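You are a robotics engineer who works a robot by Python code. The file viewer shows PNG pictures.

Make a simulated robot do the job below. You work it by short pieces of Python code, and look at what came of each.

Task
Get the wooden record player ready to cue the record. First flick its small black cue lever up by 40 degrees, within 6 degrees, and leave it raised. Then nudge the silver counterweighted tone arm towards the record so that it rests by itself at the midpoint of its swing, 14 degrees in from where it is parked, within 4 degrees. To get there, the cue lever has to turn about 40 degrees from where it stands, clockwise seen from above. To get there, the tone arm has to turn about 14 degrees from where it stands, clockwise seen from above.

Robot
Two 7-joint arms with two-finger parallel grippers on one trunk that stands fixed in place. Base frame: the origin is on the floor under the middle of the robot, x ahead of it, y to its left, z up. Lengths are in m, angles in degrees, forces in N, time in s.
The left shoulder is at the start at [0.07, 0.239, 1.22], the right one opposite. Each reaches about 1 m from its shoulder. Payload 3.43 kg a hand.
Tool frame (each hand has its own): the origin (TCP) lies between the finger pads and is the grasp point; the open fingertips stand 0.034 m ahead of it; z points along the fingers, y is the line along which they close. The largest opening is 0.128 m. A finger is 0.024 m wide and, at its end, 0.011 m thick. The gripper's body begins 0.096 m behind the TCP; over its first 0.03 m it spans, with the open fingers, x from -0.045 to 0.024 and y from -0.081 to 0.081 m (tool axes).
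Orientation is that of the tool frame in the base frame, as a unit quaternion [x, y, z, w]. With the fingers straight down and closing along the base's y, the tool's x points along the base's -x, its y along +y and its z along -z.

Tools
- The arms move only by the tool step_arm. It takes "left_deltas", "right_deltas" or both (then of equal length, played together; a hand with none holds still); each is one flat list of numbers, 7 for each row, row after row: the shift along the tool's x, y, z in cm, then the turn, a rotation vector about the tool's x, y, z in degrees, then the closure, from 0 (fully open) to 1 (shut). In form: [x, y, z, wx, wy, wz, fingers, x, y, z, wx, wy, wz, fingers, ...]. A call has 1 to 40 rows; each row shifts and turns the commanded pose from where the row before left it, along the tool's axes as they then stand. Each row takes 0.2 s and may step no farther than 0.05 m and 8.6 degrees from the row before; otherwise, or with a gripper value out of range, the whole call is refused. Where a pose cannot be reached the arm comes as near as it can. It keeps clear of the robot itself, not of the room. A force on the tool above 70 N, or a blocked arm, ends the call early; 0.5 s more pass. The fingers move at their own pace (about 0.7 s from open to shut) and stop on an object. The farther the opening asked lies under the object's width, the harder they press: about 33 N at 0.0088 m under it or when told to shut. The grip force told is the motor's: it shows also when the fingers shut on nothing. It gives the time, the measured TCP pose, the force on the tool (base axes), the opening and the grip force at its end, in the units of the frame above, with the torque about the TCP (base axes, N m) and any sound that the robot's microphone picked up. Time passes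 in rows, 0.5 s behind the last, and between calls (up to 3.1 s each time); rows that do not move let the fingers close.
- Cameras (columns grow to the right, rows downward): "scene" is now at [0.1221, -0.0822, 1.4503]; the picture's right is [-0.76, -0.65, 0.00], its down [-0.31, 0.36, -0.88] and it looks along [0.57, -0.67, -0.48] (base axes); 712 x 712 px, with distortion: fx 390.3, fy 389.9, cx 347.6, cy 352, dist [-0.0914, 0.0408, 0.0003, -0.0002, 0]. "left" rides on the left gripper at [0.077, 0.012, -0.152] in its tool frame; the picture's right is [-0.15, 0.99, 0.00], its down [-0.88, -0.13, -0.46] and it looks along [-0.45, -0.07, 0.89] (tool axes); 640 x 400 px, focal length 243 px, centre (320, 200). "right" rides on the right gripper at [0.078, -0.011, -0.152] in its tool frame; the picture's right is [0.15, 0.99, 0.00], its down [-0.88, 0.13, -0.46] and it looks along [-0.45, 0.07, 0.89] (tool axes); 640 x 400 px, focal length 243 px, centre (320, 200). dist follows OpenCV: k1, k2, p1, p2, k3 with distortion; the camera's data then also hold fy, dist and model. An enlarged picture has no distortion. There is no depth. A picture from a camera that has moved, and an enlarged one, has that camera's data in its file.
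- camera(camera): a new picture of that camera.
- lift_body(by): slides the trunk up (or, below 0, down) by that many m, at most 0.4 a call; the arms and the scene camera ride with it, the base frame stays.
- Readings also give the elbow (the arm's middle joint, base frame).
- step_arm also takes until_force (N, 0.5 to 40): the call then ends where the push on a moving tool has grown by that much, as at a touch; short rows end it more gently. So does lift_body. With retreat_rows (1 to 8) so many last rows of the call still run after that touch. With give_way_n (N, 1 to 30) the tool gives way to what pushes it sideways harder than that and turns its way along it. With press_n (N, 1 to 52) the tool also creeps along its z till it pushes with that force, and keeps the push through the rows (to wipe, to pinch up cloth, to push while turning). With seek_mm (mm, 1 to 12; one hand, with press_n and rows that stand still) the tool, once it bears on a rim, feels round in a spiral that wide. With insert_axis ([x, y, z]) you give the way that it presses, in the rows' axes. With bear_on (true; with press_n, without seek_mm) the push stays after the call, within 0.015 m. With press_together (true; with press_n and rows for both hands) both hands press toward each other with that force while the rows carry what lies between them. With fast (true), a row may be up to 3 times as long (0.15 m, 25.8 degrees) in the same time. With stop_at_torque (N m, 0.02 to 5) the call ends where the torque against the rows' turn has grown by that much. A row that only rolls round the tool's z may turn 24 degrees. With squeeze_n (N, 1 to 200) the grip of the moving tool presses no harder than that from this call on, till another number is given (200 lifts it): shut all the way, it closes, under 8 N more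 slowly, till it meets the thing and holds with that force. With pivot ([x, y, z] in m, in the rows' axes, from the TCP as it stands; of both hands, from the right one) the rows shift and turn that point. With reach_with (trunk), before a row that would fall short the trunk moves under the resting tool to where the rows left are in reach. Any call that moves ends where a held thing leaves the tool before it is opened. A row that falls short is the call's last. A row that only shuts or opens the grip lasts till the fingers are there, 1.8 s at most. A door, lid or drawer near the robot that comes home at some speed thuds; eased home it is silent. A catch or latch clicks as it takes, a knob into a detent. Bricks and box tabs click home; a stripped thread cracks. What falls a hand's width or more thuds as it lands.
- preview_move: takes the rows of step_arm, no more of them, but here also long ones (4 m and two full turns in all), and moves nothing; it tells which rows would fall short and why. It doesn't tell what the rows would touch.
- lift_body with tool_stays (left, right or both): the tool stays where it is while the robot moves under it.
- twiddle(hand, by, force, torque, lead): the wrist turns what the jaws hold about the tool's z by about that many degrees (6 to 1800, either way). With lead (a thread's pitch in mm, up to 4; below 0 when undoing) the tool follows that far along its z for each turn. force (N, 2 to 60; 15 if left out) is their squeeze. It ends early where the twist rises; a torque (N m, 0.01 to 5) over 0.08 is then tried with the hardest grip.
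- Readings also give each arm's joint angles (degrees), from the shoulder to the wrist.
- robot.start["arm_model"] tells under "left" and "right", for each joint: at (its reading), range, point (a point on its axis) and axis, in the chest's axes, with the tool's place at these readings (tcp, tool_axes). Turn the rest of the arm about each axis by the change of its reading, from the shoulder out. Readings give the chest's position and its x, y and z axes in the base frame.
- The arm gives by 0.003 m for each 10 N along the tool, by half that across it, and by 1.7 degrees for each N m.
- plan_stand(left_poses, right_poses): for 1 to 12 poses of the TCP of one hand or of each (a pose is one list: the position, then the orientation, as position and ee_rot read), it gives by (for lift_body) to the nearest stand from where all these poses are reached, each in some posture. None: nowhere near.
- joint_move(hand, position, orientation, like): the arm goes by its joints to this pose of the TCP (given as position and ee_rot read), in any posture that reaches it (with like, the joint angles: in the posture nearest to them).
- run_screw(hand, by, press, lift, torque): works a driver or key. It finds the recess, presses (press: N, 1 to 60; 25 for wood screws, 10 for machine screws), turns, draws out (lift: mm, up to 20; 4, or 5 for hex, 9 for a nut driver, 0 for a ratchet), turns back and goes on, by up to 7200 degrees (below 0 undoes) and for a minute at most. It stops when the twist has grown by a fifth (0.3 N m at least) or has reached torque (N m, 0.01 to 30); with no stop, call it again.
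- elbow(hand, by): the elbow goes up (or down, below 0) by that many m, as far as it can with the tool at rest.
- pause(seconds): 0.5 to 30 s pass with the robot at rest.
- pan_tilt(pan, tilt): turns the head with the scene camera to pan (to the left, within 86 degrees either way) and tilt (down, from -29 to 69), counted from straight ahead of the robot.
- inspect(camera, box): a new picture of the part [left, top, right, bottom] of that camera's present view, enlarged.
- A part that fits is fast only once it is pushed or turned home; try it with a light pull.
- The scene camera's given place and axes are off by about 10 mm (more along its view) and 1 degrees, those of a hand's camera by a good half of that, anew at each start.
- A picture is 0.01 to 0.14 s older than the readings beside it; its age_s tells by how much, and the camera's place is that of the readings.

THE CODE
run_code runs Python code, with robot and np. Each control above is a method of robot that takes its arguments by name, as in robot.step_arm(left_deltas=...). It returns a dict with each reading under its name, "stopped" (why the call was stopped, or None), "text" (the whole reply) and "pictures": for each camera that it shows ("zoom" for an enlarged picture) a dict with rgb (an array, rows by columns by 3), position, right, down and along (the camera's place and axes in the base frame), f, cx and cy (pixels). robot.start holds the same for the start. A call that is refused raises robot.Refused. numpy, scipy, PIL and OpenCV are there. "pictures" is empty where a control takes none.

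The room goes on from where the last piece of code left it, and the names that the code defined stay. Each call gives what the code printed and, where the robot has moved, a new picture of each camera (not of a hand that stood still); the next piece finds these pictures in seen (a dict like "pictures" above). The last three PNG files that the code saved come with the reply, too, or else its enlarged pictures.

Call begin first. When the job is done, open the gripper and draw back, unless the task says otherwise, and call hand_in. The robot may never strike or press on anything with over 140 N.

Request:
begin()

```text
The code runs in /workdir/runs/start0.
t: 0.0
left_position: [0.5933, -0.0881, 1.1584]
left_ee_rot: [-0.001, 1.0, 0.001, 0.0]
left_force: [-0.9, -0.1, 0.7]
left_ft_torque: [0.01, 0.04, -0.02]
left_gripper_width: 0.1279
left_grasp_force: 0.0
left_joint angles: [101.8, 2.4, -79.0, 77.7, -80.8, 103.4, -102.4]
left_elbow: [0.4852, 0.2259, 1.3135]
right_position: [0.3369, -0.4002, 1.2365]
right_ee_rot: [-0.001, 1.0, 0.002, -0.001]
right_force: [-0.7, -0.5, -0.4]
right_ft_torque: [0.03, 0.0, 0.0]
right_gripper_width: 0.128
right_grasp_force: 0.1
right_joint angles: [12.0, 126.3, 11.5, 128.9, 132.7, -85.2, 36.8]
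right_elbow: [0.0471, -0.5799, 1.4782]
trunk travel left (down, up): [-0.7, 0.24]
chest position: [0.004, -0.0031, 1.2192]
chest axes: [[1.0, 0.0, -0.0032], [0.0, 1.0, 0.0019], [0.0032, -0.0019, 1.0]]
head pan, tilt: [-49.7, 28.4]
at 0 s; pictures: scene, right, left
```

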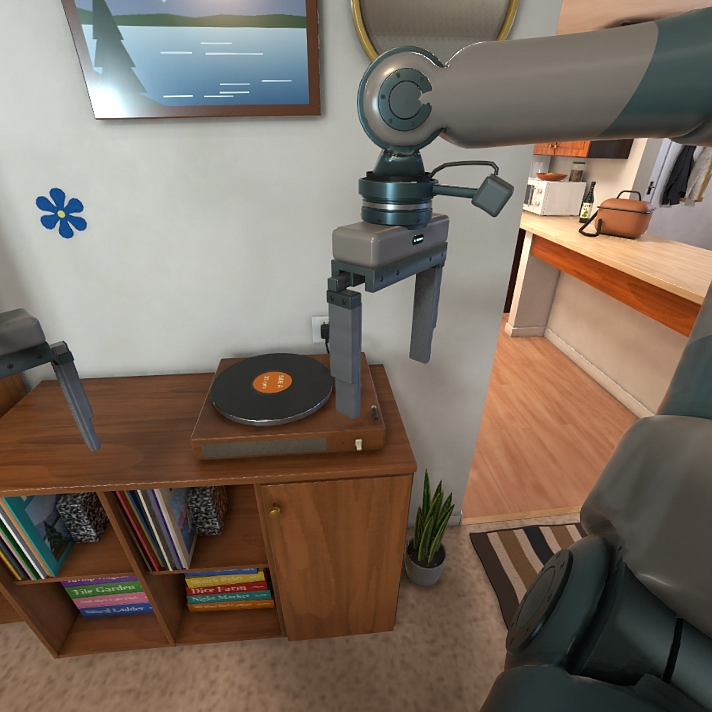

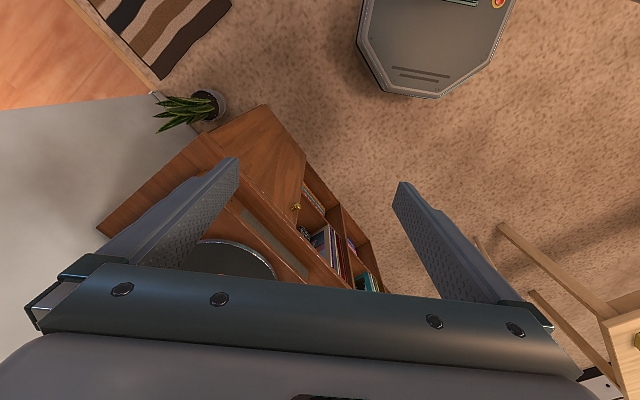

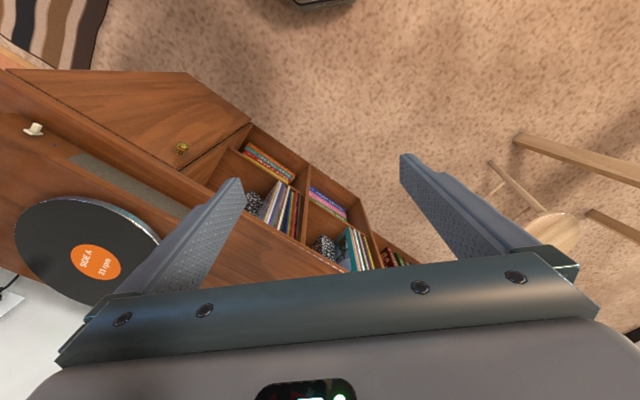

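```python
print({k:v for k,v in robot.start.items() if k not in('pictures','text')})
for k,p in robot.start['pictures'].items():
    print(k,{a:b for a,b in p.items() if a!='rgb'})
r=robot.inspect(camera='scene',box=[180,300,420,480])
print(r['text'])
print({a:b for a,b in r['pictures']['zoom'].items() if a!='rgb'})
```

```text
{'stopped': None, 't': 0.0, 'left_position': [0.5933, -0.0881, 1.1584], 'left_ee_rot': [-0.001, 1.0, 0.001, 0.0], 'left_force': [-0.9, -0.1, 0.7], 'left_ft_torque': [0.01, 0.04, -0.02], 'left_gripper_width': 0.1279, 'left_grasp_force': 0.0, 'left_joint angles': [101.8, 2.4, -79.0, 77.7, -80.8, 103.4, -102.4], 'left_elbow': [0.4852, 0.2259, 1.3135], 'right_position': [0.3369, -0.4002, 1.2365], 'right_ee_rot': [-0.001, 1.0, 0.002, -0.001], 'right_force': [-0.7, -0.5, -0.4], 'right_ft_torque': [0.03, 0.0, 0.0], 'right_gripper_width': 0.128, 'right_grasp_force': 0.1, 'right_joint angles': [12.0, 126.3, 11.5, 128.9, 132.7, -85.2, 36.8], 'right_elbow': [0.0471, -0.5799, 1.4782], 'trunk travel left (down, up)': [-0.7, 0.24], 'chest position': [0.004, -0.0031, 1.2192], 'chest axes': [[1.0, 0.0, -0.0032], [0.0, 1.0, 0.0019], [0.0032, -0.0019, 1.0]], 'head pan, tilt': [-49.7, 28.4], 'arm_model': {'left': {'at': [101.78, 2.37, -79.03, 77.74, -80.78, 103.43, -102.41], 'range': [[-66.0, 170.0], [-23.0, 147.0], [-147.0, 147.0], [2.0, 144.0], [-164.0, 164.0], [-115.0, 115.0], [-172.0, 172.0]], 'point': [[0.0661, 0.1656, 0.0003], [0.0661, 0.2418, 0.0001], [0.1918, 0.2471, 0.0267], [0.4849, 0.2276, 0.0952], [0.5385, 0.1335, 0.1258], [0.586, -0.0838, 0.1798], [0.5863, -0.0839, 0.1248]], 'axis': [[0.0, -1.0, 0.0019], [-0.2072, 0.0019, 0.9783], [-0.9775, -0.0417, -0.2069], [0.2111, -0.192, -0.9584], [-0.2079, 0.9493, -0.236], [0.9766, 0.2151, 0.0049], [-0.0056, 0.0027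, 1.0]], 'slides': [False, False, False, False, False, False, False], 'tcp': [0.5874, -0.0844, -0.0561], 'tool_axes': [[-1.0, -0.0001, -0.0056], [-0.0001, 1.0, -0.0027], [0.0056, -0.0027, -1.0]]}, 'right': {'at': [11.99, 126.25, 11.55, 128.88, 132.7, -85.23, 36.84], 'range': [[-66.0, 170.0], [-23.0, 147.0], [-147.0, 147.0], [2.0, 144.0], [-164.0, 164.0], [-115.0, 115.0], [-172.0, 172.0]], 'point': [[0.0661, -0.161, 0.0009], [0.0661, -0.2371, 0.001], [0.0501, -0.3406, 0.0755], [0.0429, -0.5782, 0.2612], [0.1445, -0.5318, 0.2747], [0.327, -0.3949, 0.2563], [0.3273, -0.395, 0.2013]], 'axis': [[0.0, -1.0, 0.0019], [-0.9775, -0.0004, -0.2108], [-0.1246, -0.8053, 0.5796], [-0.3622, 0.5808, 0.729], [0.7973, 0.5982, -0.0805], [0.6005, -0.7996, 0.0052], [0.0052, -0.0026, -1.0]], 'slides': [False, False, False, False, False, False, False], 'tcp': [0.3282, -0.3955, 0.0203], 'tool_axes': [[-1.0, -0.0011, -0.0052], [-0.0011, 1.0, -0.0026], [0.0052, -0.0026, -1.0]]}}}
scene {'position': array([ 0.1221, -0.0822,  1.4503]), 'right': array([-0.7625, -0.647 ,  0.0012]), 'down': array([-0.3109,  0.3648, -0.8776]), 'along': array([ 0.5674, -0.6696, -0.4793]), 'f': 390.3, 'cx': 347.6, 'cy': 352.0, 'fy': 389.9, 'dist': array([-0.0914,  0.0408,  0.0003, -0.0002,  0.    ]), 'model': 'radial', 'age_s': 0.041}
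right {'position': array([ 0.2575, -0.4114,  1.3895]), 'right': array([-0.1478,  0.9891,  0.0015]), 'down': array([0.8803, 0.1308, 0.456 ]), 'along': array([ 0.4507,  0.0687, -0.89  ]), 'f': 242.8, 'cx': 320.0, 'cy': 200.0, 'age_s': 0.034}
left {'position': array([ 0.5167, -0.0781,  1.3107]), 'right': array([0.1464, 0.9892, 0.0027]), 'down': array([ 0.8805, -0.1315,  0.4554]), 'along': array([ 0.4509, -0.0643, -0.8903]), 'f': 242.8, 'cx': 320.0, 'cy': 200.0, 'age_s': 0.045}
2.91 times; it has an f, cx and cy of its own
{'position': array([ 0.1221, -0.0822,  1.4503]), 'right': array([-0.7625, -0.647 ,  0.0012]), 'down': array([-0.3109,  0.3648, -0.8776]), 'along': array([ 0.5674, -0.6696, -0.4793]), 'f': 1134.4, 'cx': 498.9, 'cy': 242.1, 'age_s': 0.041}
at 0 s; pictures: 002_zoom.png
```

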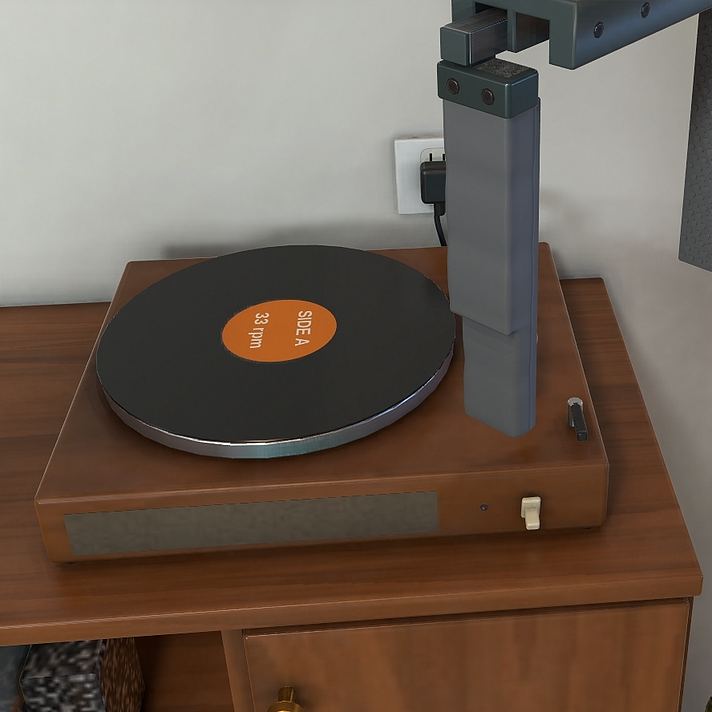

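```python
import cv2
from scipy.spatial.transform import Rotation as R
from PIL import Image
np.set_printoptions(precision=4,suppress=True)
def ray(p,u,v):
    if 'dist' in p and p.get('dist') is not None:
        K=np.array([[p['f'],0,p['cx']],[0,p.get('fy',p['f']),p['cy']],[0,0,1]])
        x,y=cv2.undistortPoints(np.array([[[u,v]]],float),K,np.array(p['dist']))[0,0]
    else:
        x,y=(u-p['cx'])/p['f'],(v-p['cy'])/p['f']
    d=np.array(p['along'])+x*np.array(p['right'])+y*np.array(p['down'])
    return np.array(p['position']),d/np.linalg.norm(d)
def tri(*rs):
    A=np.zeros((3,3));b=np.zeros(3)
    for o,d in rs:
        M=np.eye(3)-np.outer(d,d);A+=M;b+=M@o
    X=np.linalg.solve(A,b)
    return X,[round(float(np.linalg.norm(np.cross(X-o,d))),4) for o,d in rs]
def onz(p,u,v,z):
    o,d=ray(p,u,v);return o+d*(z-o[2])/d[2]
def proj(p,X):
    d=np.array(X)-p['position'];z=d@p['along']
    x,y=d@p['right']/z,d@p['down']/z
    if p.get('dist') is not None:
        k1,k2,p1,p2,k3=p['dist'];r2=x*x+y*y;s=1+k1*r2+k2*r2*r2
        x,y=x*s+2*p1*x*y+p2*(r2+2*x*x),y*s+p1*(r2+2*y*y)+2*p2*x*y
    return np.array([p['cx']+p['f']*x,p['cy']+p.get('fy',p['f'])*y])
S0=robot.start['pictures'];Z0=r['pictures']['zoom']
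print(tri(ray(S0['scene'],272,382),ray(S0['left'],96,262)))
print(tri(ray(S0['scene'],359,445),ray(S0['left'],33,130)))
print(tri(ray(S0['scene'],274,512),ray(S0['left'],181,148),ray(S0['right'],297,207)))
for z in(0.85,0.88,0.9):
  print(z,[onz(Z0,u,v,z) for u,v in[(36,499),(607,463),(548,243),(128,263),(577,402)]])
```

```text
(array([ 0.7823, -0.5745,  0.9285]), [0.0006, 0.0006])
(array([ 0.5265, -0.5996,  0.8605]), [0.0026, 0.0026])
(array([ 0.6222, -0.425 ,  0.7312]), [0.0078, 0.0053, 0.0036])
0.85 [array([ 0.8371, -0.3679,  0.85  ]), array([ 0.523 , -0.6919,  0.85  ]), array([ 0.7902, -0.9544,  0.85  ]), array([ 1.1039, -0.6286,  0.85  ]), array([ 0.5911, -0.742 ,  0.85  ])]
0.88 [array([ 0.8013, -0.3537,  0.88  ]), array([ 0.503 , -0.6614,  0.88  ]), array([ 0.7568, -0.9108,  0.88  ]), array([ 1.0548, -0.6013,  0.88  ]), array([ 0.5677, -0.7091,  0.88  ])]
0.9 [array([ 0.7775, -0.3441,  0.9   ]), array([ 0.4897, -0.6411,  0.9   ]), array([ 0.7346, -0.8817,  0.9   ]), array([ 1.0221, -0.5831,  0.9   ]), array([ 0.5521, -0.6871,  0.9   ])]
at 0 s; pictures: none, as the robot has not moved
```

```python
state={'right':(np.array(robot.start['right_position']),R.from_quat(robot.start['right_ee_rot'])),'left':(np.array(robot.start['left_position']),R.from_quat(robot.start['left_ee_rot']))}
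grip={'right':0.0,'left':0.0}
Rdown=R.from_quat([0,1,0,0])
def Ryaw(a): return R.from_euler('z',a,degrees=True)*Rdown
def rows_to(p0,R0,p1,R1,g,step=0.03,ang=6,n=None):
    p1=np.array(p1,float);rv=(R0.inv()*R1).as_rotvec()
    if n is None: n=int(max(1,np.ceil(np.linalg.norm(p1-p0)/step),np.ceil(np.degrees(np.linalg.norm(rv))/ang)))
    out=[];Rc=R0
    for i in range(n):
        d=Rc.inv().apply((p1-p0)/n)*100
        out+=list(d)+list(np.degrees(rv/n))+[g]
        Rc=Rc*R.from_rotvec(rv/n)
    return [float(x) for x in out]
def upd(r):
    global last
    last=r
    for h in('left','right'):
        if h+'_position' in r: state[h]=(np.array(r[h+'_position']),R.from_quat(r[h+'_ee_rot']))
def brief(r,h='right'):
    print('t',r.get('t'),'stop',r['stopped'],'p',r[h+'_position'],'q',r[h+'_ee_rot'],'F',r[h+'_force'],'T',r[h+'_ft_torque'],'w',r[h+'_gripper_width'],'gf',r[h+'_grasp_force'],'el',r[h+'_elbow'], 'J',r[h+'_joint angles'],{k:v for k,v in r.items() if 'sound' in k or 'hear' in k})
def go(p,Rr=None,g=None,h='right',step=0.03,ang=6,n=None,preview=False,**kw):
    p0,R0=state[h]
    if Rr is None: Rr=R0
    if g is None: g=grip[h]
    rows=rows_to(p0,R0,p,Rr,g,step,ang,n)
    if preview:
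        r=robot.preview_move(**{h+'_deltas':rows});print(r['text']);return r
    grip[h]=g
    r=robot.step_arm(**{h+'_deltas':rows},**kw);upd(r);brief(r,h);return r
go([0.58,-0.66,1.10],Ryaw(-45),preview=True)
```

```text
every row is in reach
at 0 s; pictures: scene
```

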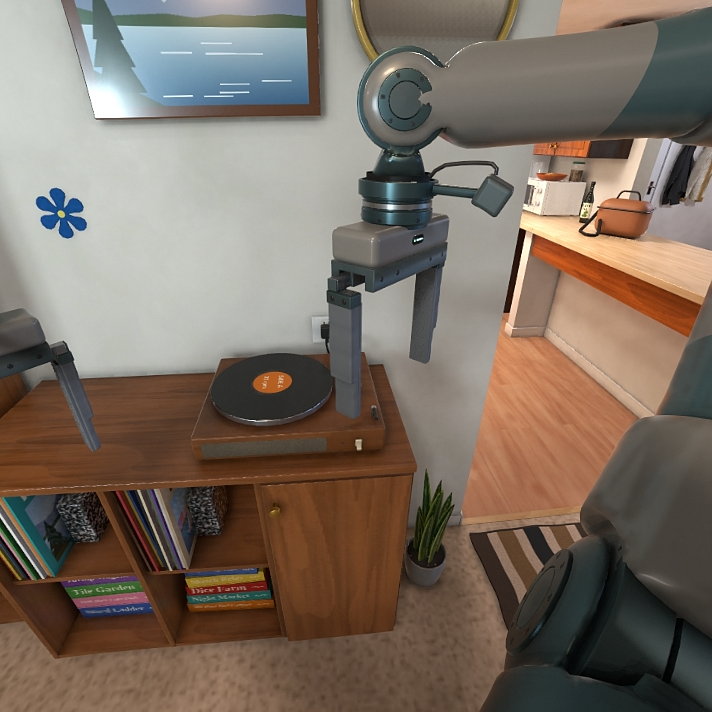

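```python
r=go([0.58,-0.66,1.10],Ryaw(-45))
```

```text
t 4.0 stop None p [0.5783, -0.6619, 1.1045] q [0.384, 0.923, -0.001, 0.001] F [-0.4, 0.4, -0.7] T [-0.02, 0.02, 0.0] w 0.128 gf 0.0 el [0.2501, -0.5835, 1.4075] J [-36.7, 126.2, 13.0, 70.0, 127.5, -75.3, 36.2] {}
at 4 s; pictures: scene, right
```

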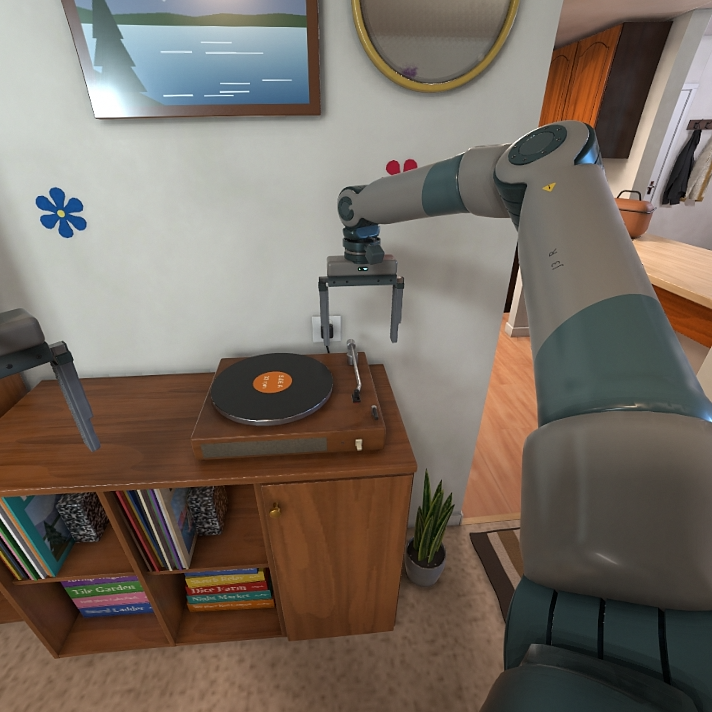

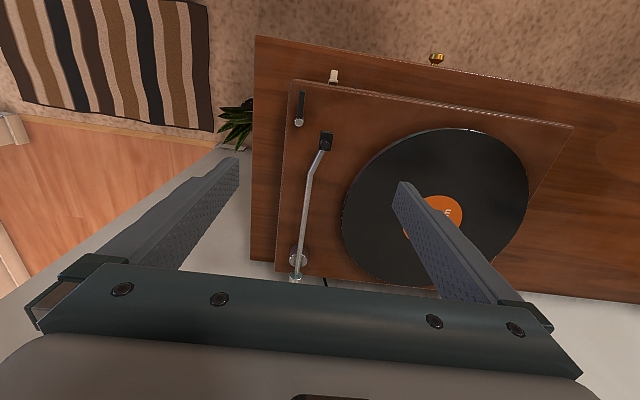

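```python
def zoom(cam,box):
    return robot.inspect(camera=cam,box=box)['pictures']['zoom']
A=dict(seen)
A_s=zoom('scene',[305,330,415,440])
A_r1=zoom('right',[260,70,367,170])
A_r2=zoom('right',[210,110,390,300])
```

```text
at 4 s; pictures: 007_zoom.png, 008_zoom.png, 009_zoom.png
```

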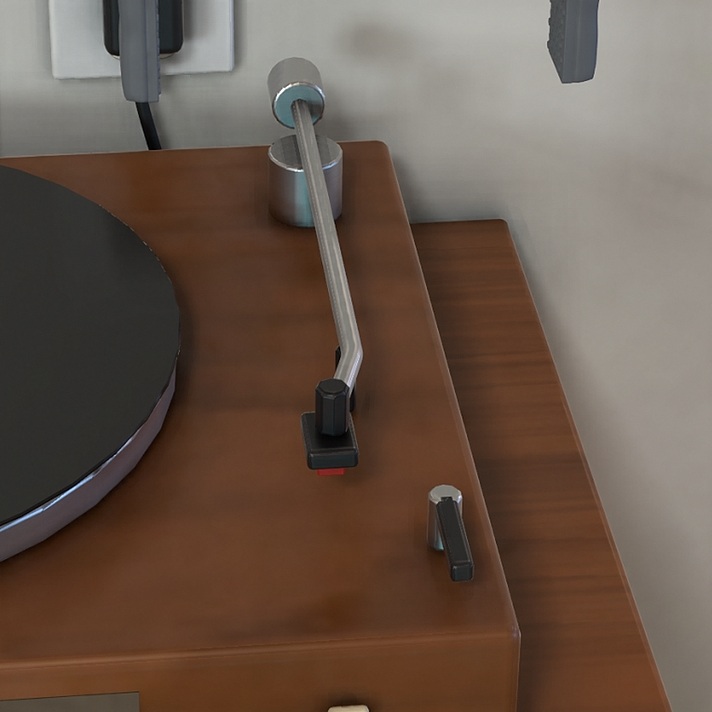

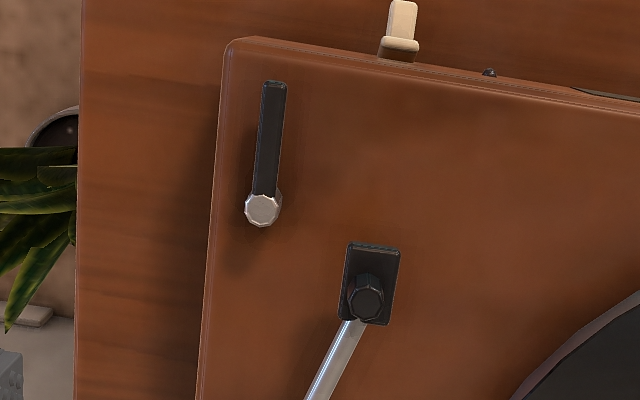

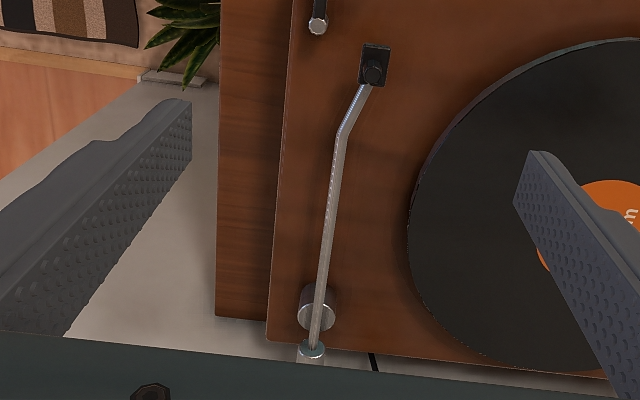

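```python
pts={'cue_piv':((445,493),A_r1,(262,210)),'cue_tip':((462,566),A_r1,(275,84)),'stud':((332,387),A_r1,(366,302)),'head_fl':((307,455),A_r1,(400,247)),'head_fr':((357,452),A_r1,(348,242)),'corner':((518,632),A_r1,(228,42)),'bend':((351,356),A_r2,(342,133)),'cw':((299,104),A_r2,(312,349)),'piv':((305,152),A_r2,(316,316))}
P={}
for k,(a,c,b) in pts.items():
    P[k],e=tri(ray(A_s,*a),ray(c,*b));print(k,P[k],e)
```

```text
cue_piv [ 0.5446 -0.6728  0.9125] [0.0007, 0.0007]
cue_tip [ 0.5165 -0.6448  0.9111] [0.0008, 0.0008]
stud [ 0.5839 -0.6575  0.9485] [0.0002, 0.0002]
head_fl [ 0.5802 -0.6401  0.9303] [0.0002, 0.0002]
head_fr [ 0.5685 -0.6531  0.93  ] [0.0001, 0.0001]
corner [ 0.4967 -0.6516  0.8886] [0.001, 0.001]
bend [ 0.6085 -0.7002  0.9293] [0.0004, 0.0004]
cw [ 0.7491 -0.8399  0.9313] [0.0014, 0.0014]
piv [ 0.728  -0.819   0.9234] [0.0016, 0.0016]
at 4 s; pictures: none, as the robot has not moved
```

```python
REF1=np.array([0.575,-0.70,1.02])
r=go(REF1,Ryaw(-45))
B=dict(seen);B.update(r['pictures'])
B_r1=zoom('right',[270,40,430,140])
```

```text
t 5.4 stop None p [0.5758, -0.6985, 1.017] q [0.384, 0.923, -0.001, 0.001] F [0.1, -0.7, 0.5] T [-0.01, 0.02, 0.03] w 0.128 gf 0.0 el [0.2663, -0.5951, 1.3634] J [-46.2, 122.9, 13.7, 66.5, 127.5, -68.2, 31.7] {}
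at 5 s; pictures: scene, right, 011_zoom.png
```

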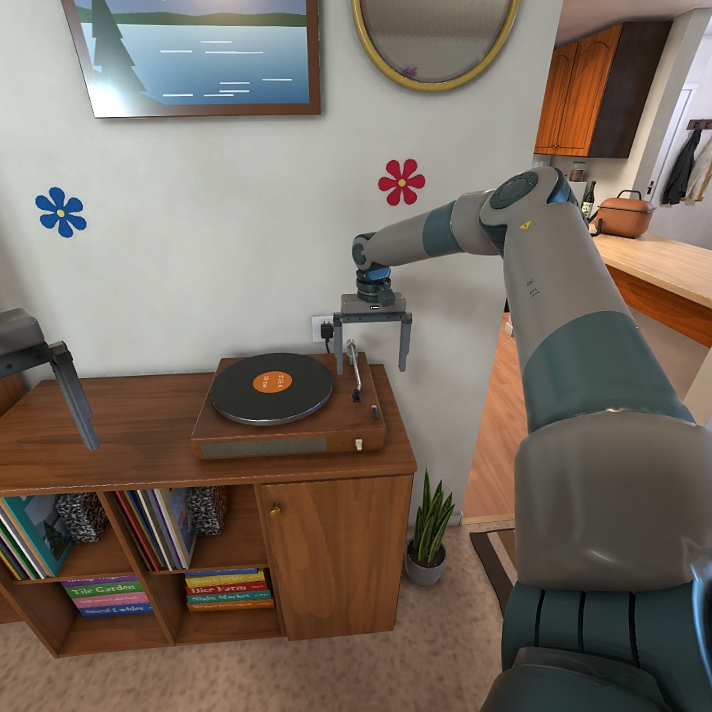

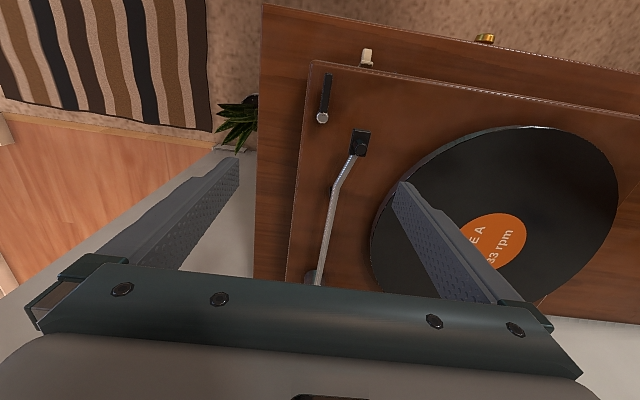

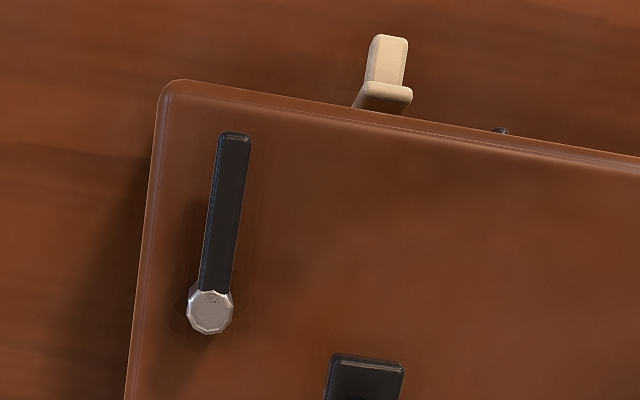

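```python
r=go([0.50,-0.69,1.0],Ryaw(0))
C=dict(r['pictures'])
print(proj(C['right'],P['cue_piv']),proj(C['right'],P['stud']))
c=proj(C['right'],(P['cue_piv']+P['stud'])/2)
C_r1=zoom('right',[int(c[0]-80),int(c[1]-50),int(c[0]+80),int(c[1]+50)])
```

```text
t 8.3 stop None p [0.5, -0.69, 1.0014] q [-0.002, 1.0, 0.0, 0.003] F [0.4, 0.0, 0.5] T [0.01, -0.01, 0.01] w 0.128 gf 0.1 el [0.173, -0.636, 1.3379] J [-28.9, 110.5, 8.1, 83.9, 111.2, -70.3, -3.4] {}
Traceback (most recent call last):
  File "code8", line 4, in <module>
    print(proj(C['right'],P['cue_piv']),proj(C['right'],P['stud']))
               ~^^^^^^^^^
KeyError: 'right'
at 8 s; pictures: scene, right
```

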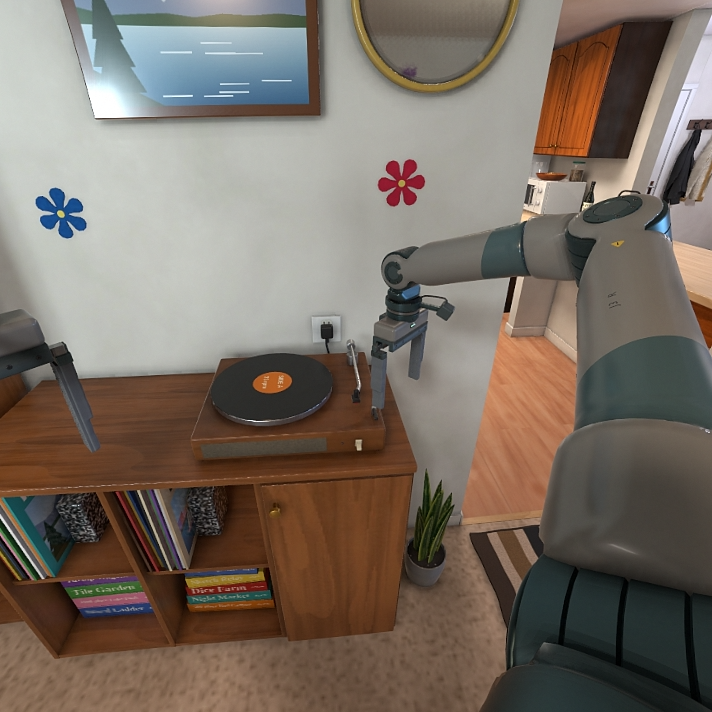

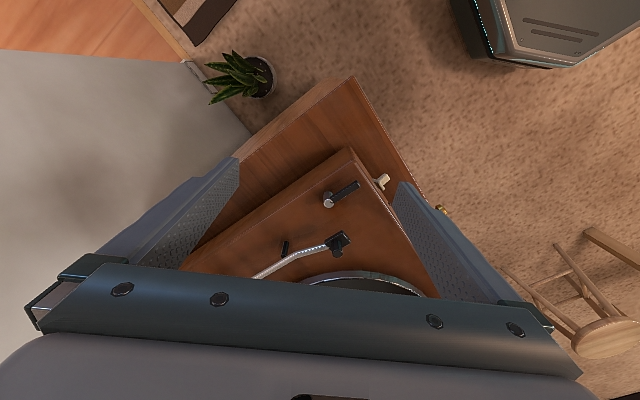

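```python
C=dict(seen)
C_r1=zoom('right',[250,165,410,275])
```

```text
at 8 s; pictures: 015_zoom.png
```

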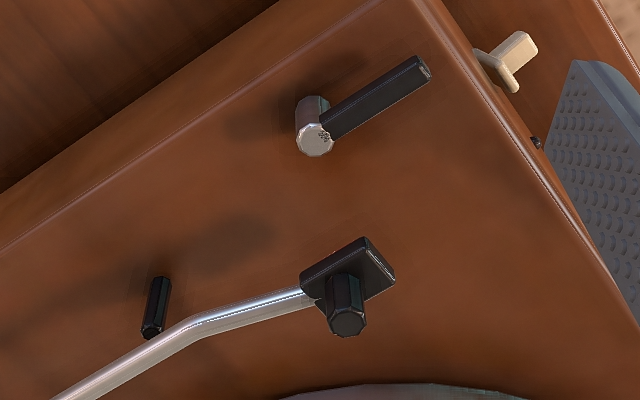

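```python
print('piv',tri(ray(A_r1,262,210),ray(B_r1,209,311),ray(C_r1,315,140)))
print('tip',tri(ray(A_r1,275,84),ray(B_r1,236,137),ray(C_r1,423,69)))
print('stud',tri(ray(A_r1,366,302),ray(C_r1,348,322)))
print('head_fl',tri(ray(A_r1,399,249),ray(B_r1,403,365),ray(C_r1,394,280)))
print('head_fr',tri(ray(A_r1,349,244),ray(B_r1,333,357),ray(C_r1,363,243)))
print('corner',tri(ray(A_r1,232,44),ray(B_r1,172,90)))
print('rest top',tri(ray(C_r1,151,331),ray(A_s,343,355)))
print('post base',onz(C_r1,312,111,0.889))
for z in (0.905,0.911,0.917):
  for im,a,b in((A_r1,(262,210),(275,84)),(B_r1,(209,311),(236,137)),(C_r1,(315,140),(423,69)),(A_s,(445,493),(462,566))):
    p0=onz(im,*a,z);p1=onz(im,*b,z);d=p1-p0
    print(z,p0,p1,np.linalg.norm(d).round(4),np.degrees(np.arctan2(d[1],d[0])).round(1))
```

```text
piv (array([ 0.545 , -0.6726,  0.9131]), [0.0004, 0.0007, 0.0008])
tip (array([ 0.5172, -0.6445,  0.9115]), [0.0003, 0.0007, 0.001])
stud (array([ 0.584 , -0.6576,  0.9499]), [0.0004, 0.0004])
head_fl (array([ 0.5807, -0.6414,  0.9304]), [0.0006, 0.0008, 0.0015])
head_fr (array([ 0.5694, -0.6537,  0.9292]), [0.0004, 0.0008, 0.0011])
corner (array([ 0.4989, -0.6502,  0.8893]), [0.0001, 0.0001])
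rest top (array([ 0.6266, -0.7168,  0.9145]), [0.0008, 0.0008])
post base [ 0.5475 -0.6732  0.889 ]
0.905 [ 0.5459 -0.6736  0.905 ] [ 0.5171 -0.6449  0.905 ] 0.0406 135.0
0.905 [ 0.5454 -0.673   0.905 ] [ 0.5169 -0.6438  0.905 ] 0.0408 134.4
0.905 [ 0.5498 -0.6723  0.905 ] [ 0.5203 -0.6438  0.905 ] 0.0409 135.9
0.905 [ 0.55   -0.6815  0.905 ] [ 0.5203 -0.6518  0.905 ] 0.042 135.0
0.911 [ 0.5454 -0.6726  0.911 ] [ 0.5171 -0.6443  0.911 ] 0.04 135.0
0.911 [ 0.5446 -0.6725  0.911 ] [ 0.5168 -0.644   0.911 ] 0.0399 134.4
0.911 [ 0.5466 -0.673   0.911 ] [ 0.5179 -0.6452  0.911 ] 0.04 135.9
0.911 [ 0.5453 -0.6749  0.911 ] [ 0.5159 -0.6455  0.911 ] 0.0415 135.0
0.917 [ 0.5448 -0.6716  0.917 ] [ 0.5171 -0.6438  0.917 ] 0.0393 135.0
0.917 [ 0.5439 -0.672   0.917 ] [ 0.5167 -0.6441  0.917 ] 0.0389 134.4
0.917 [ 0.5435 -0.6737  0.917 ] [ 0.5155 -0.6466  0.917 ] 0.039 135.9
0.917 [ 0.5406 -0.6683  0.917 ] [ 0.5116 -0.6392  0.917 ] 0.0411 135.0
at 8 s; pictures: none, as the robot has not moved
```

```python
p0,R0=state['right']
for sx in(-1,1):
  for sy in(-1,1):
    print(sx,sy,proj(C['right'],p0+R0.apply([sx*0.012,sy*0.064,0.034])))
CP=np.array([0.545,-0.6726,0.912])
def e(a): return np.array([np.cos(np.radians(a)),np.sin(np.radians(a)),0])
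def cue_pose(a,off,z,rad=0.031):
    # a: lever heading; off: TCP distance to the outer side of the lever's centre line
    p=CP+rad*e(a)+off*e(a+90);p[2]=z
    return p,Ryaw(a-180)
p,Rr=cue_pose(135,0.025,0.975)
r=go([p[0],p[1],1.0],Rr,g=1.0)
r=go(p,Rr,g=1.0)
D_r1=zoom('right',[250,100,410,210])
D_s=zoom('scene',[335,365,415,445])
```

```text
-1 -1 [242.4385 186.8343]
-1 1 [390.398  206.9063]
1 -1 [242.6137 159.4843]
1 1 [398.5104 181.8157]
t 10.5 stop None p [0.5038, -0.6681, 0.9989] q [0.383, 0.924, 0.0, 0.0] F [0.1, -0.6, 0.3] T [0.01, 0.01, 0.0] w 0.0 gf 23.5 el [0.1855, -0.6262, 1.3657] J [-29.3, 115.1, 3.7, 86.6, 115.6, -65.4, 43.4] {}
t 11.2 stop None p [0.5052, -0.6669, 0.9751] q [0.383, 0.924, 0.0, -0.002] F [0.1, -0.8, -0.4] T [-0.03, 0.02, 0.02] w 0.0 gf 23.8 el [0.1986, -0.6249, 1.3561] J [-32.9, 114.7, 4.9, 86.6, 115.1, -62.9, 43.8] {}
at 11 s; pictures: scene, right, 018_zoom.png, 019_zoom.png
```

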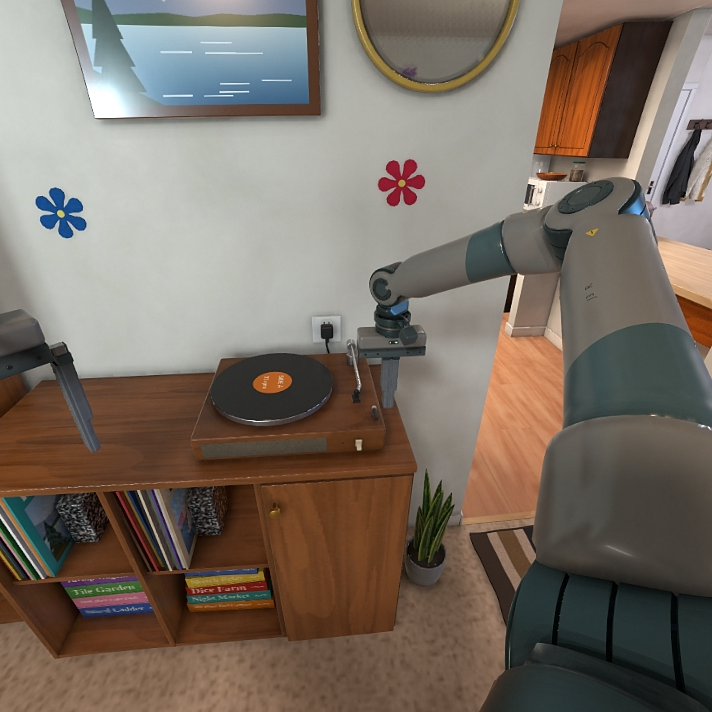

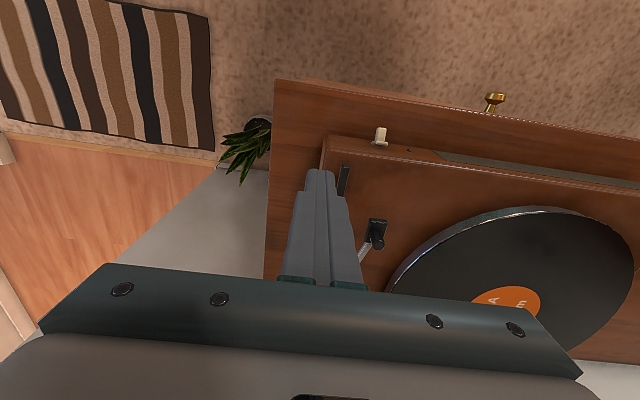

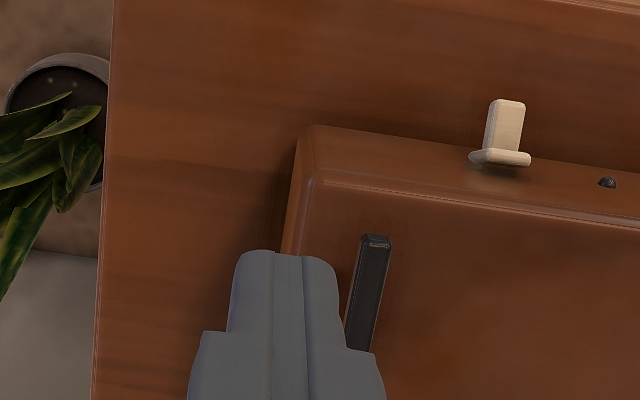

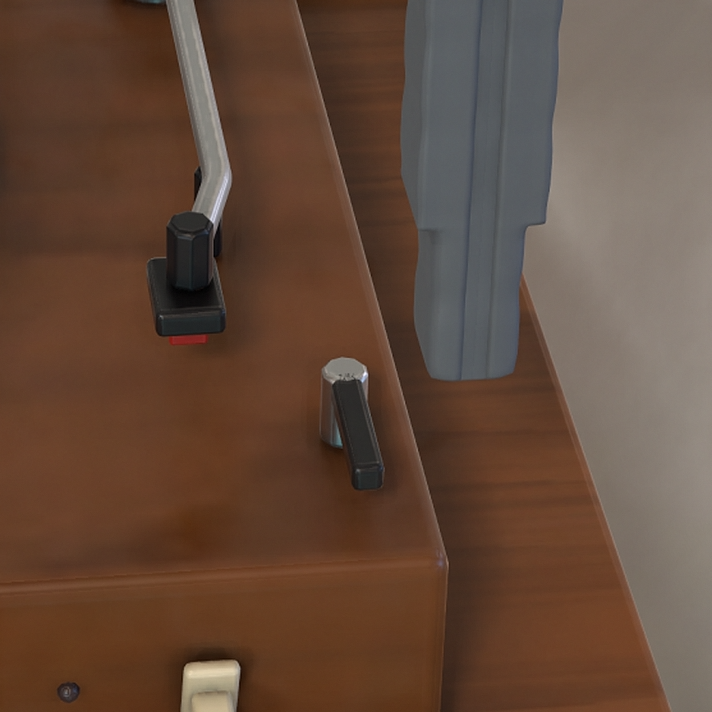

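```python
p0,R0=state['right']
print(proj(D_r1,p0+R0.apply([0.012,0,0.034])),proj(D_s,p0+R0.apply([0.012,0,0.034])),proj(D_s,CP),proj(D_r1,CP+0.04*e(135)))
p,Rr=cue_pose(135,0.025,0.934)
r=go(p,Rr,step=0.008,until_force=4)
E_r1=zoom('right',[250,110,410,220])
E_s=zoom('scene',[335,375,415,455])
```

```text
[288.2925 252.347 ] [467.1318 377.9988] [339.9536 370.1602] [378.8247 242.7048]
t 13.3 stop None p [0.5062, -0.6692, 0.9363] q [0.383, 0.924, 0.0, -0.003] F [0.6, 0.6, 0.3] T [0.01, -0.02, -0.01] w 0.0 gf 22.9 el [0.2062, -0.6287, 1.3375] J [-39.4, 114.2, 6.9, 85.5, 114.8, -58.8, 43.5] {}
at 13 s; pictures: scene, right, 022_zoom.png, 023_zoom.png
```

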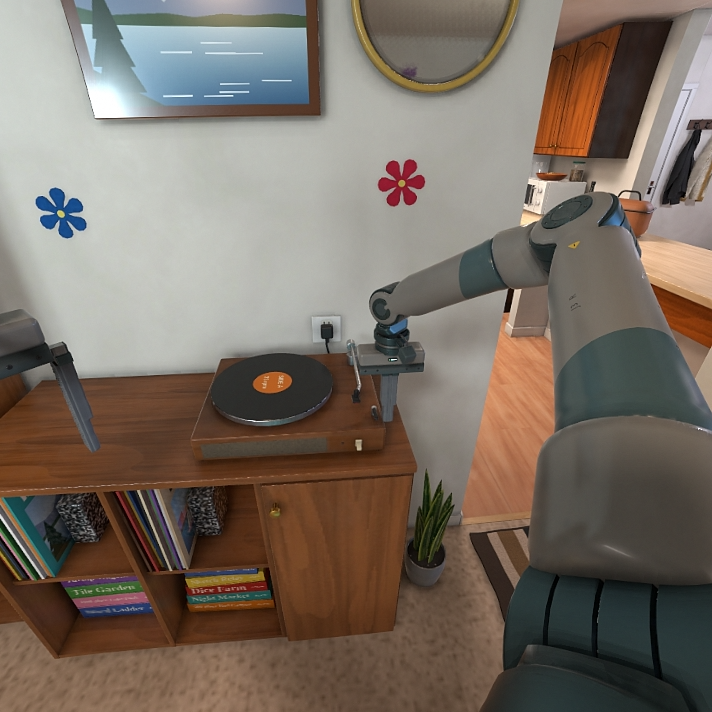

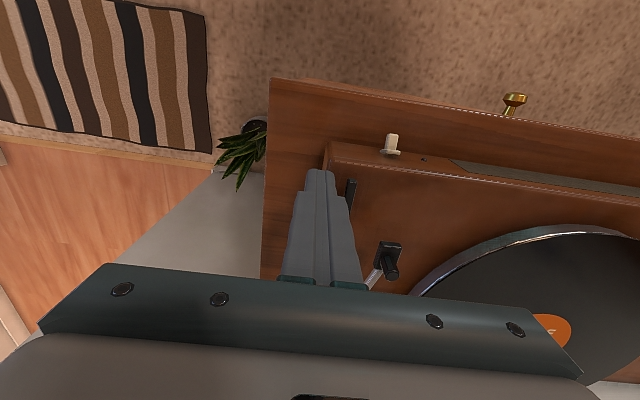

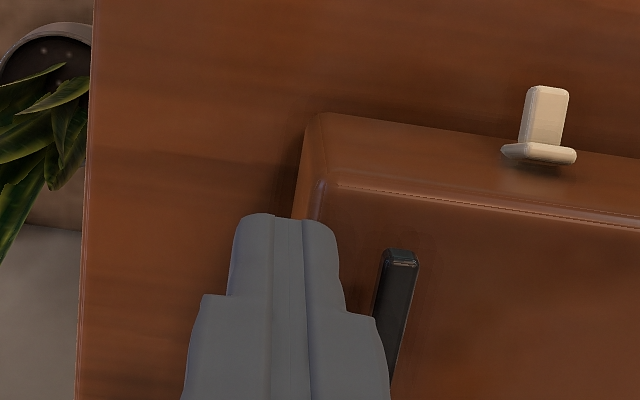

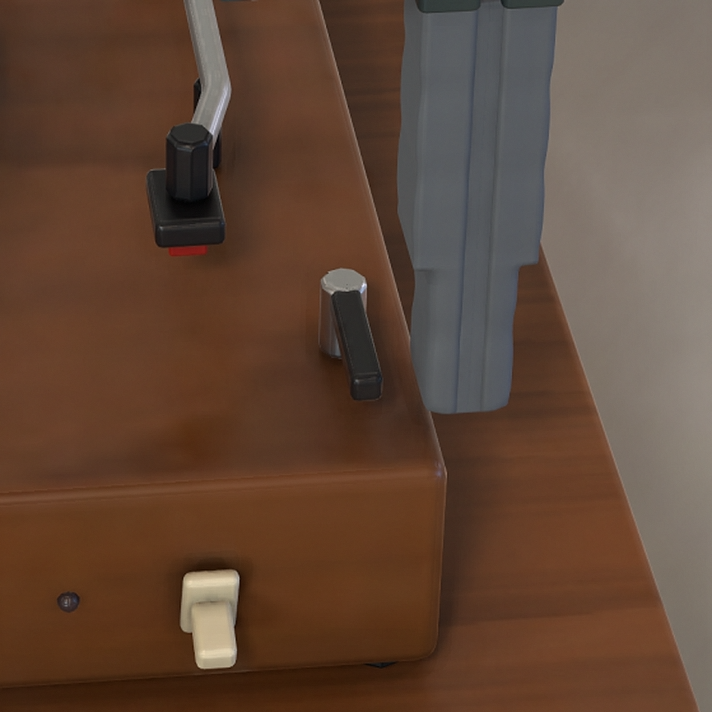

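```python
def path(wps,h='right',**kw):
    p0,R0=state[h];rows=[]
    for p,Rr,n in wps:
        rows+=rows_to(p0,R0,p,Rr,grip[h],n=n);p0,R0=np.array(p),Rr
    r=robot.step_arm(**{h+'_deltas':rows},**kw);upd(r);brief(r,h)
    print('aim',p0);return r
w=[(*cue_pose(135,0.015,0.934),4)]+[(*cue_pose(a,0.015,0.934),1) for a in np.arange(133,114,-2)]
r=path(w,until_force=6)
print(r['text'])
F_r1=zoom('right',[250,110,410,220])
F_s=zoom('scene',[335,375,415,455])
```

```text
t 16.7 stop None p [0.5189, -0.6521, 0.9314] q [0.535, 0.845, -0.002, 0.002] F [1.2, 0.4, 0.5] T [-0.01, -0.01, 0.02] w 0.0 gf 23.7 el [0.2321, -0.6127, 1.3568] J [-41.4, 118.8, 4.5, 86.5, 118.8, -53.9, 64.0] {}
aim [ 0.5183 -0.6508  0.934 ]
t: 16.7
left_position: [0.5935, -0.0878, 1.1584]
left_ee_rot: [-0.001, 1.0, 0.001, 0.0]
left_force: [0.0, 0.6, -0.4]
left_ft_torque: [0.03, -0.01, -0.03]
left_gripper_width: 0.1279
left_grasp_force: 0.1
left_joint angles: [101.7, 2.5, -79.0, 78.1, -80.7, 103.4, -102.2]
left_elbow: [0.4859, 0.228, 1.3146]
right_position: [0.5189, -0.6521, 0.9314]
right_ee_rot: [0.535, 0.845, -0.002, 0.002]
right_force: [1.2, 0.4, 0.5]
right_ft_torque: [-0.01, -0.01, 0.02]
right_gripper_width: 0.0
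right_grasp_force: 23.7
right_joint angles: [-41.4, 118.8, 4.5, 86.5, 118.8, -53.9, 64.0]
right_elbow: [0.2321, -0.6127, 1.3568]
right joints allow a turn about the tool's z of: [130.0, -240.0]
trunk travel left (down, up): [-0.7, 0.24]
chest position: [0.0051, -0.0028, 1.2193]
chest axes: [[1.0, 0.0, -0.0041], [0.0, 1.0, 0.0024], [0.0041, -0.0024, 1.0]]
head pan, tilt: [-49.7, 28.4]
at 17 s; pictures: scene, right, 026_zoom.png, 027_zoom.png
```

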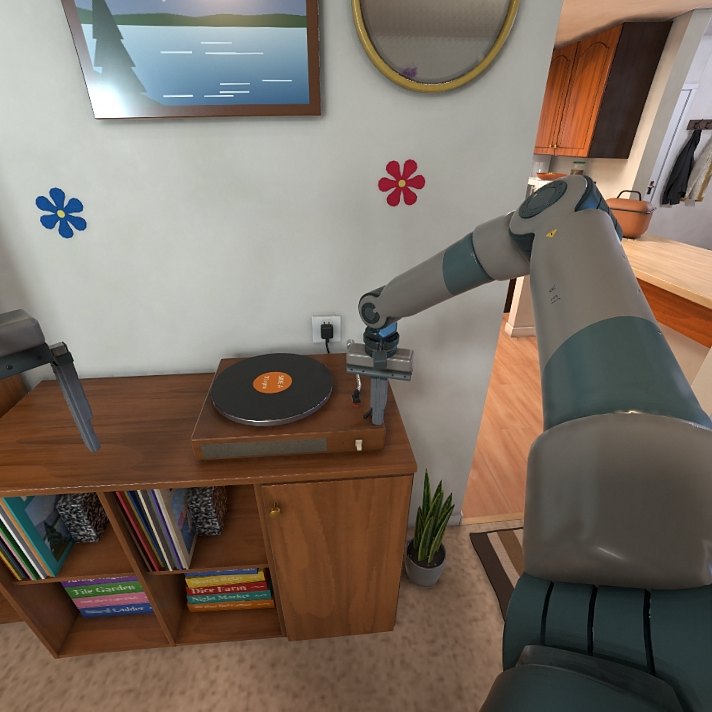

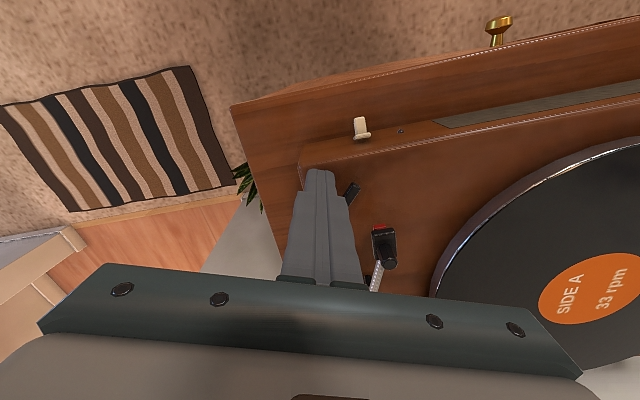

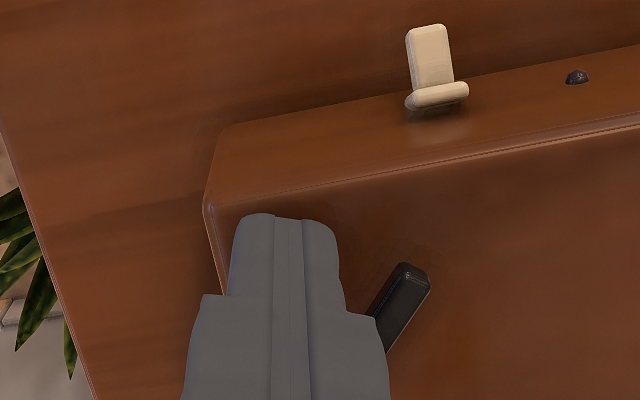

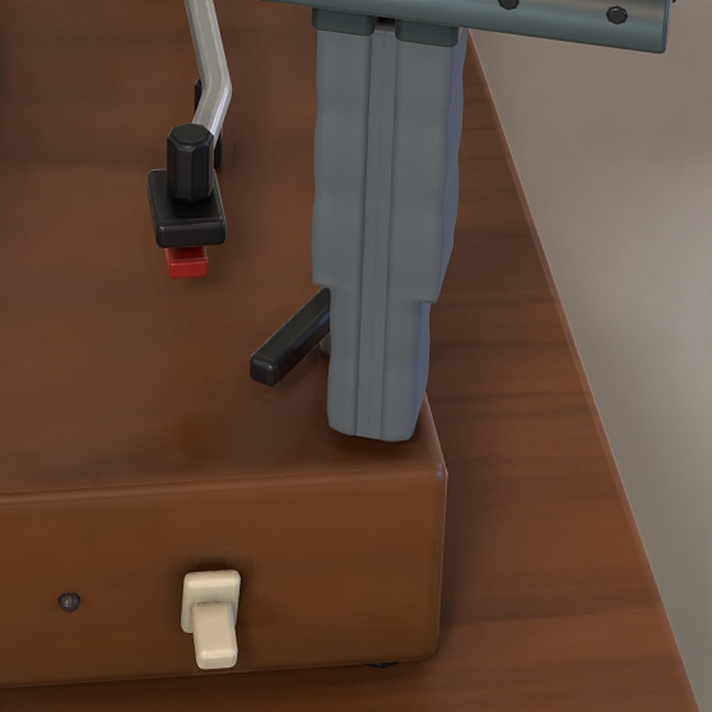

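```python
def hd(d): return round(float(np.degrees(np.arctan2(d[1],d[0]))),1)
t=onz(F_r1,417,276,0.912);print(t,hd(t-CP),np.linalg.norm(t-CP))
t=onz(F_s,263,361,0.912);c=onz(E_s,344,279,0.912);print(hd(t-c),np.linalg.norm(t-c), 'before',hd(onz(E_s,367,376,0.912)-c))
p,Rr=cue_pose(115,0.020,0.936)
r=path([(p,Rr,2),(np.array([p[0],p[1],1.02]),Rr,5)])
r=go(REF1,Ryaw(-45),g=0.0)
G_r1=zoom('right',[270,40,430,140])
G_s=zoom('scene',[335,375,415,455])
```

```text
[ 0.5413 -0.6334  0.912 ] 95.3 0.039404976865215754
96.7 0.04083769814446529 before 135.1
t 18.5 stop None p [0.512, -0.6541, 1.0206] q [0.54, 0.842, 0.004, 0.003] F [0.3, 0.0, 0.3] T [0.0, 0.0, -0.02] w 0.0 gf 24.0 el [0.1971, -0.6143, 1.3904] J [-27.7, 119.1, 1.3, 87.7, 119.8, -63.9, 63.8] {}
aim [ 0.5138 -0.653   1.02  ]
t 19.9 stop None p [0.5757, -0.6967, 1.0194] q [0.379, 0.926, -0.002, -0.003] F [-0.7, 0.2, -0.1] T [0.02, -0.01, -0.02] w 0.1281 gf 0.1 el [0.2673, -0.5988, 1.3574] J [-47.0, 122.1, 16.4, 66.1, 125.6, -69.9, 31.9] {}
at 20 s; pictures: scene, right, 031_zoom.png, 032_zoom.png
```

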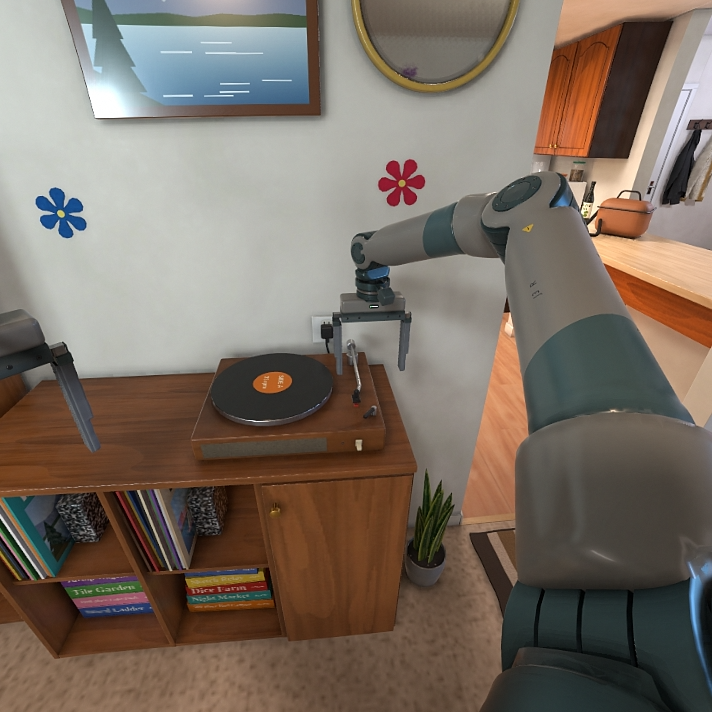

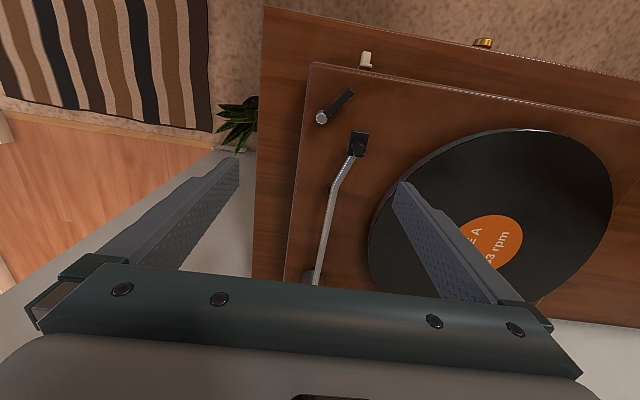

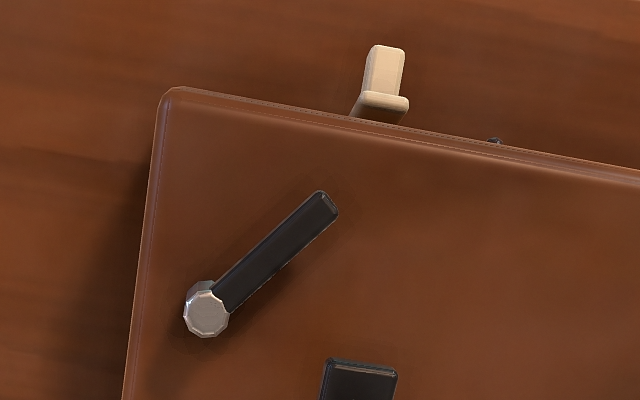

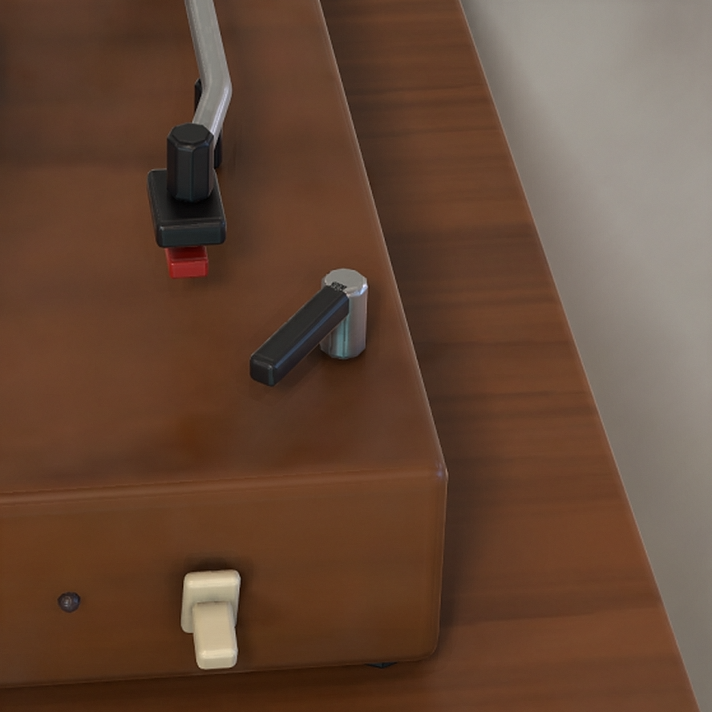

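```python
a=onz(G_r1,206,315,0.912);b=onz(G_r1,329,203,0.912);print('cue',a,b,hd(b-a),'(was 134.4 in this view)')
REF2=np.array([0.645,-0.745,1.06])
r=go(REF2,Ryaw(-45))
H=robot.camera(camera='right')['pictures']['right']
c=proj(H,P['piv']);print(c)
H_r1=zoom('right',[int(c[0]-64),int(c[1]-35),int(c[0]+64),int(c[1]+45)])
c=proj(H,P['stud']);print(c)
H_r2=zoom('right',[int(c[0]-80),max(0,int(c[1]-40)),int(c[0]+80),max(0,int(c[1]-40))+100])
```

```text
cue [ 0.545  -0.6725  0.912 ] [ 0.5414 -0.6329  0.912 ] 95.1 (was 134.4 in this view)
t 22.3 stop None p [0.6384, -0.7401, 1.0565] q [0.383, 0.924, -0.001, -0.002] F [-0.3, -0.1, 0.9] T [0.04, 0.01, 0.02] w 0.1281 gf 0.0 el [0.3579, -0.5441, 1.3261] J [-64.9, 133.5, 16.3, 31.3, 146.1, -80.9, 13.4] {}
[313.835  233.2208]
[357.0033  60.2651]
at 22 s; pictures: scene, right, 036_zoom.png, 037_zoom.png
```

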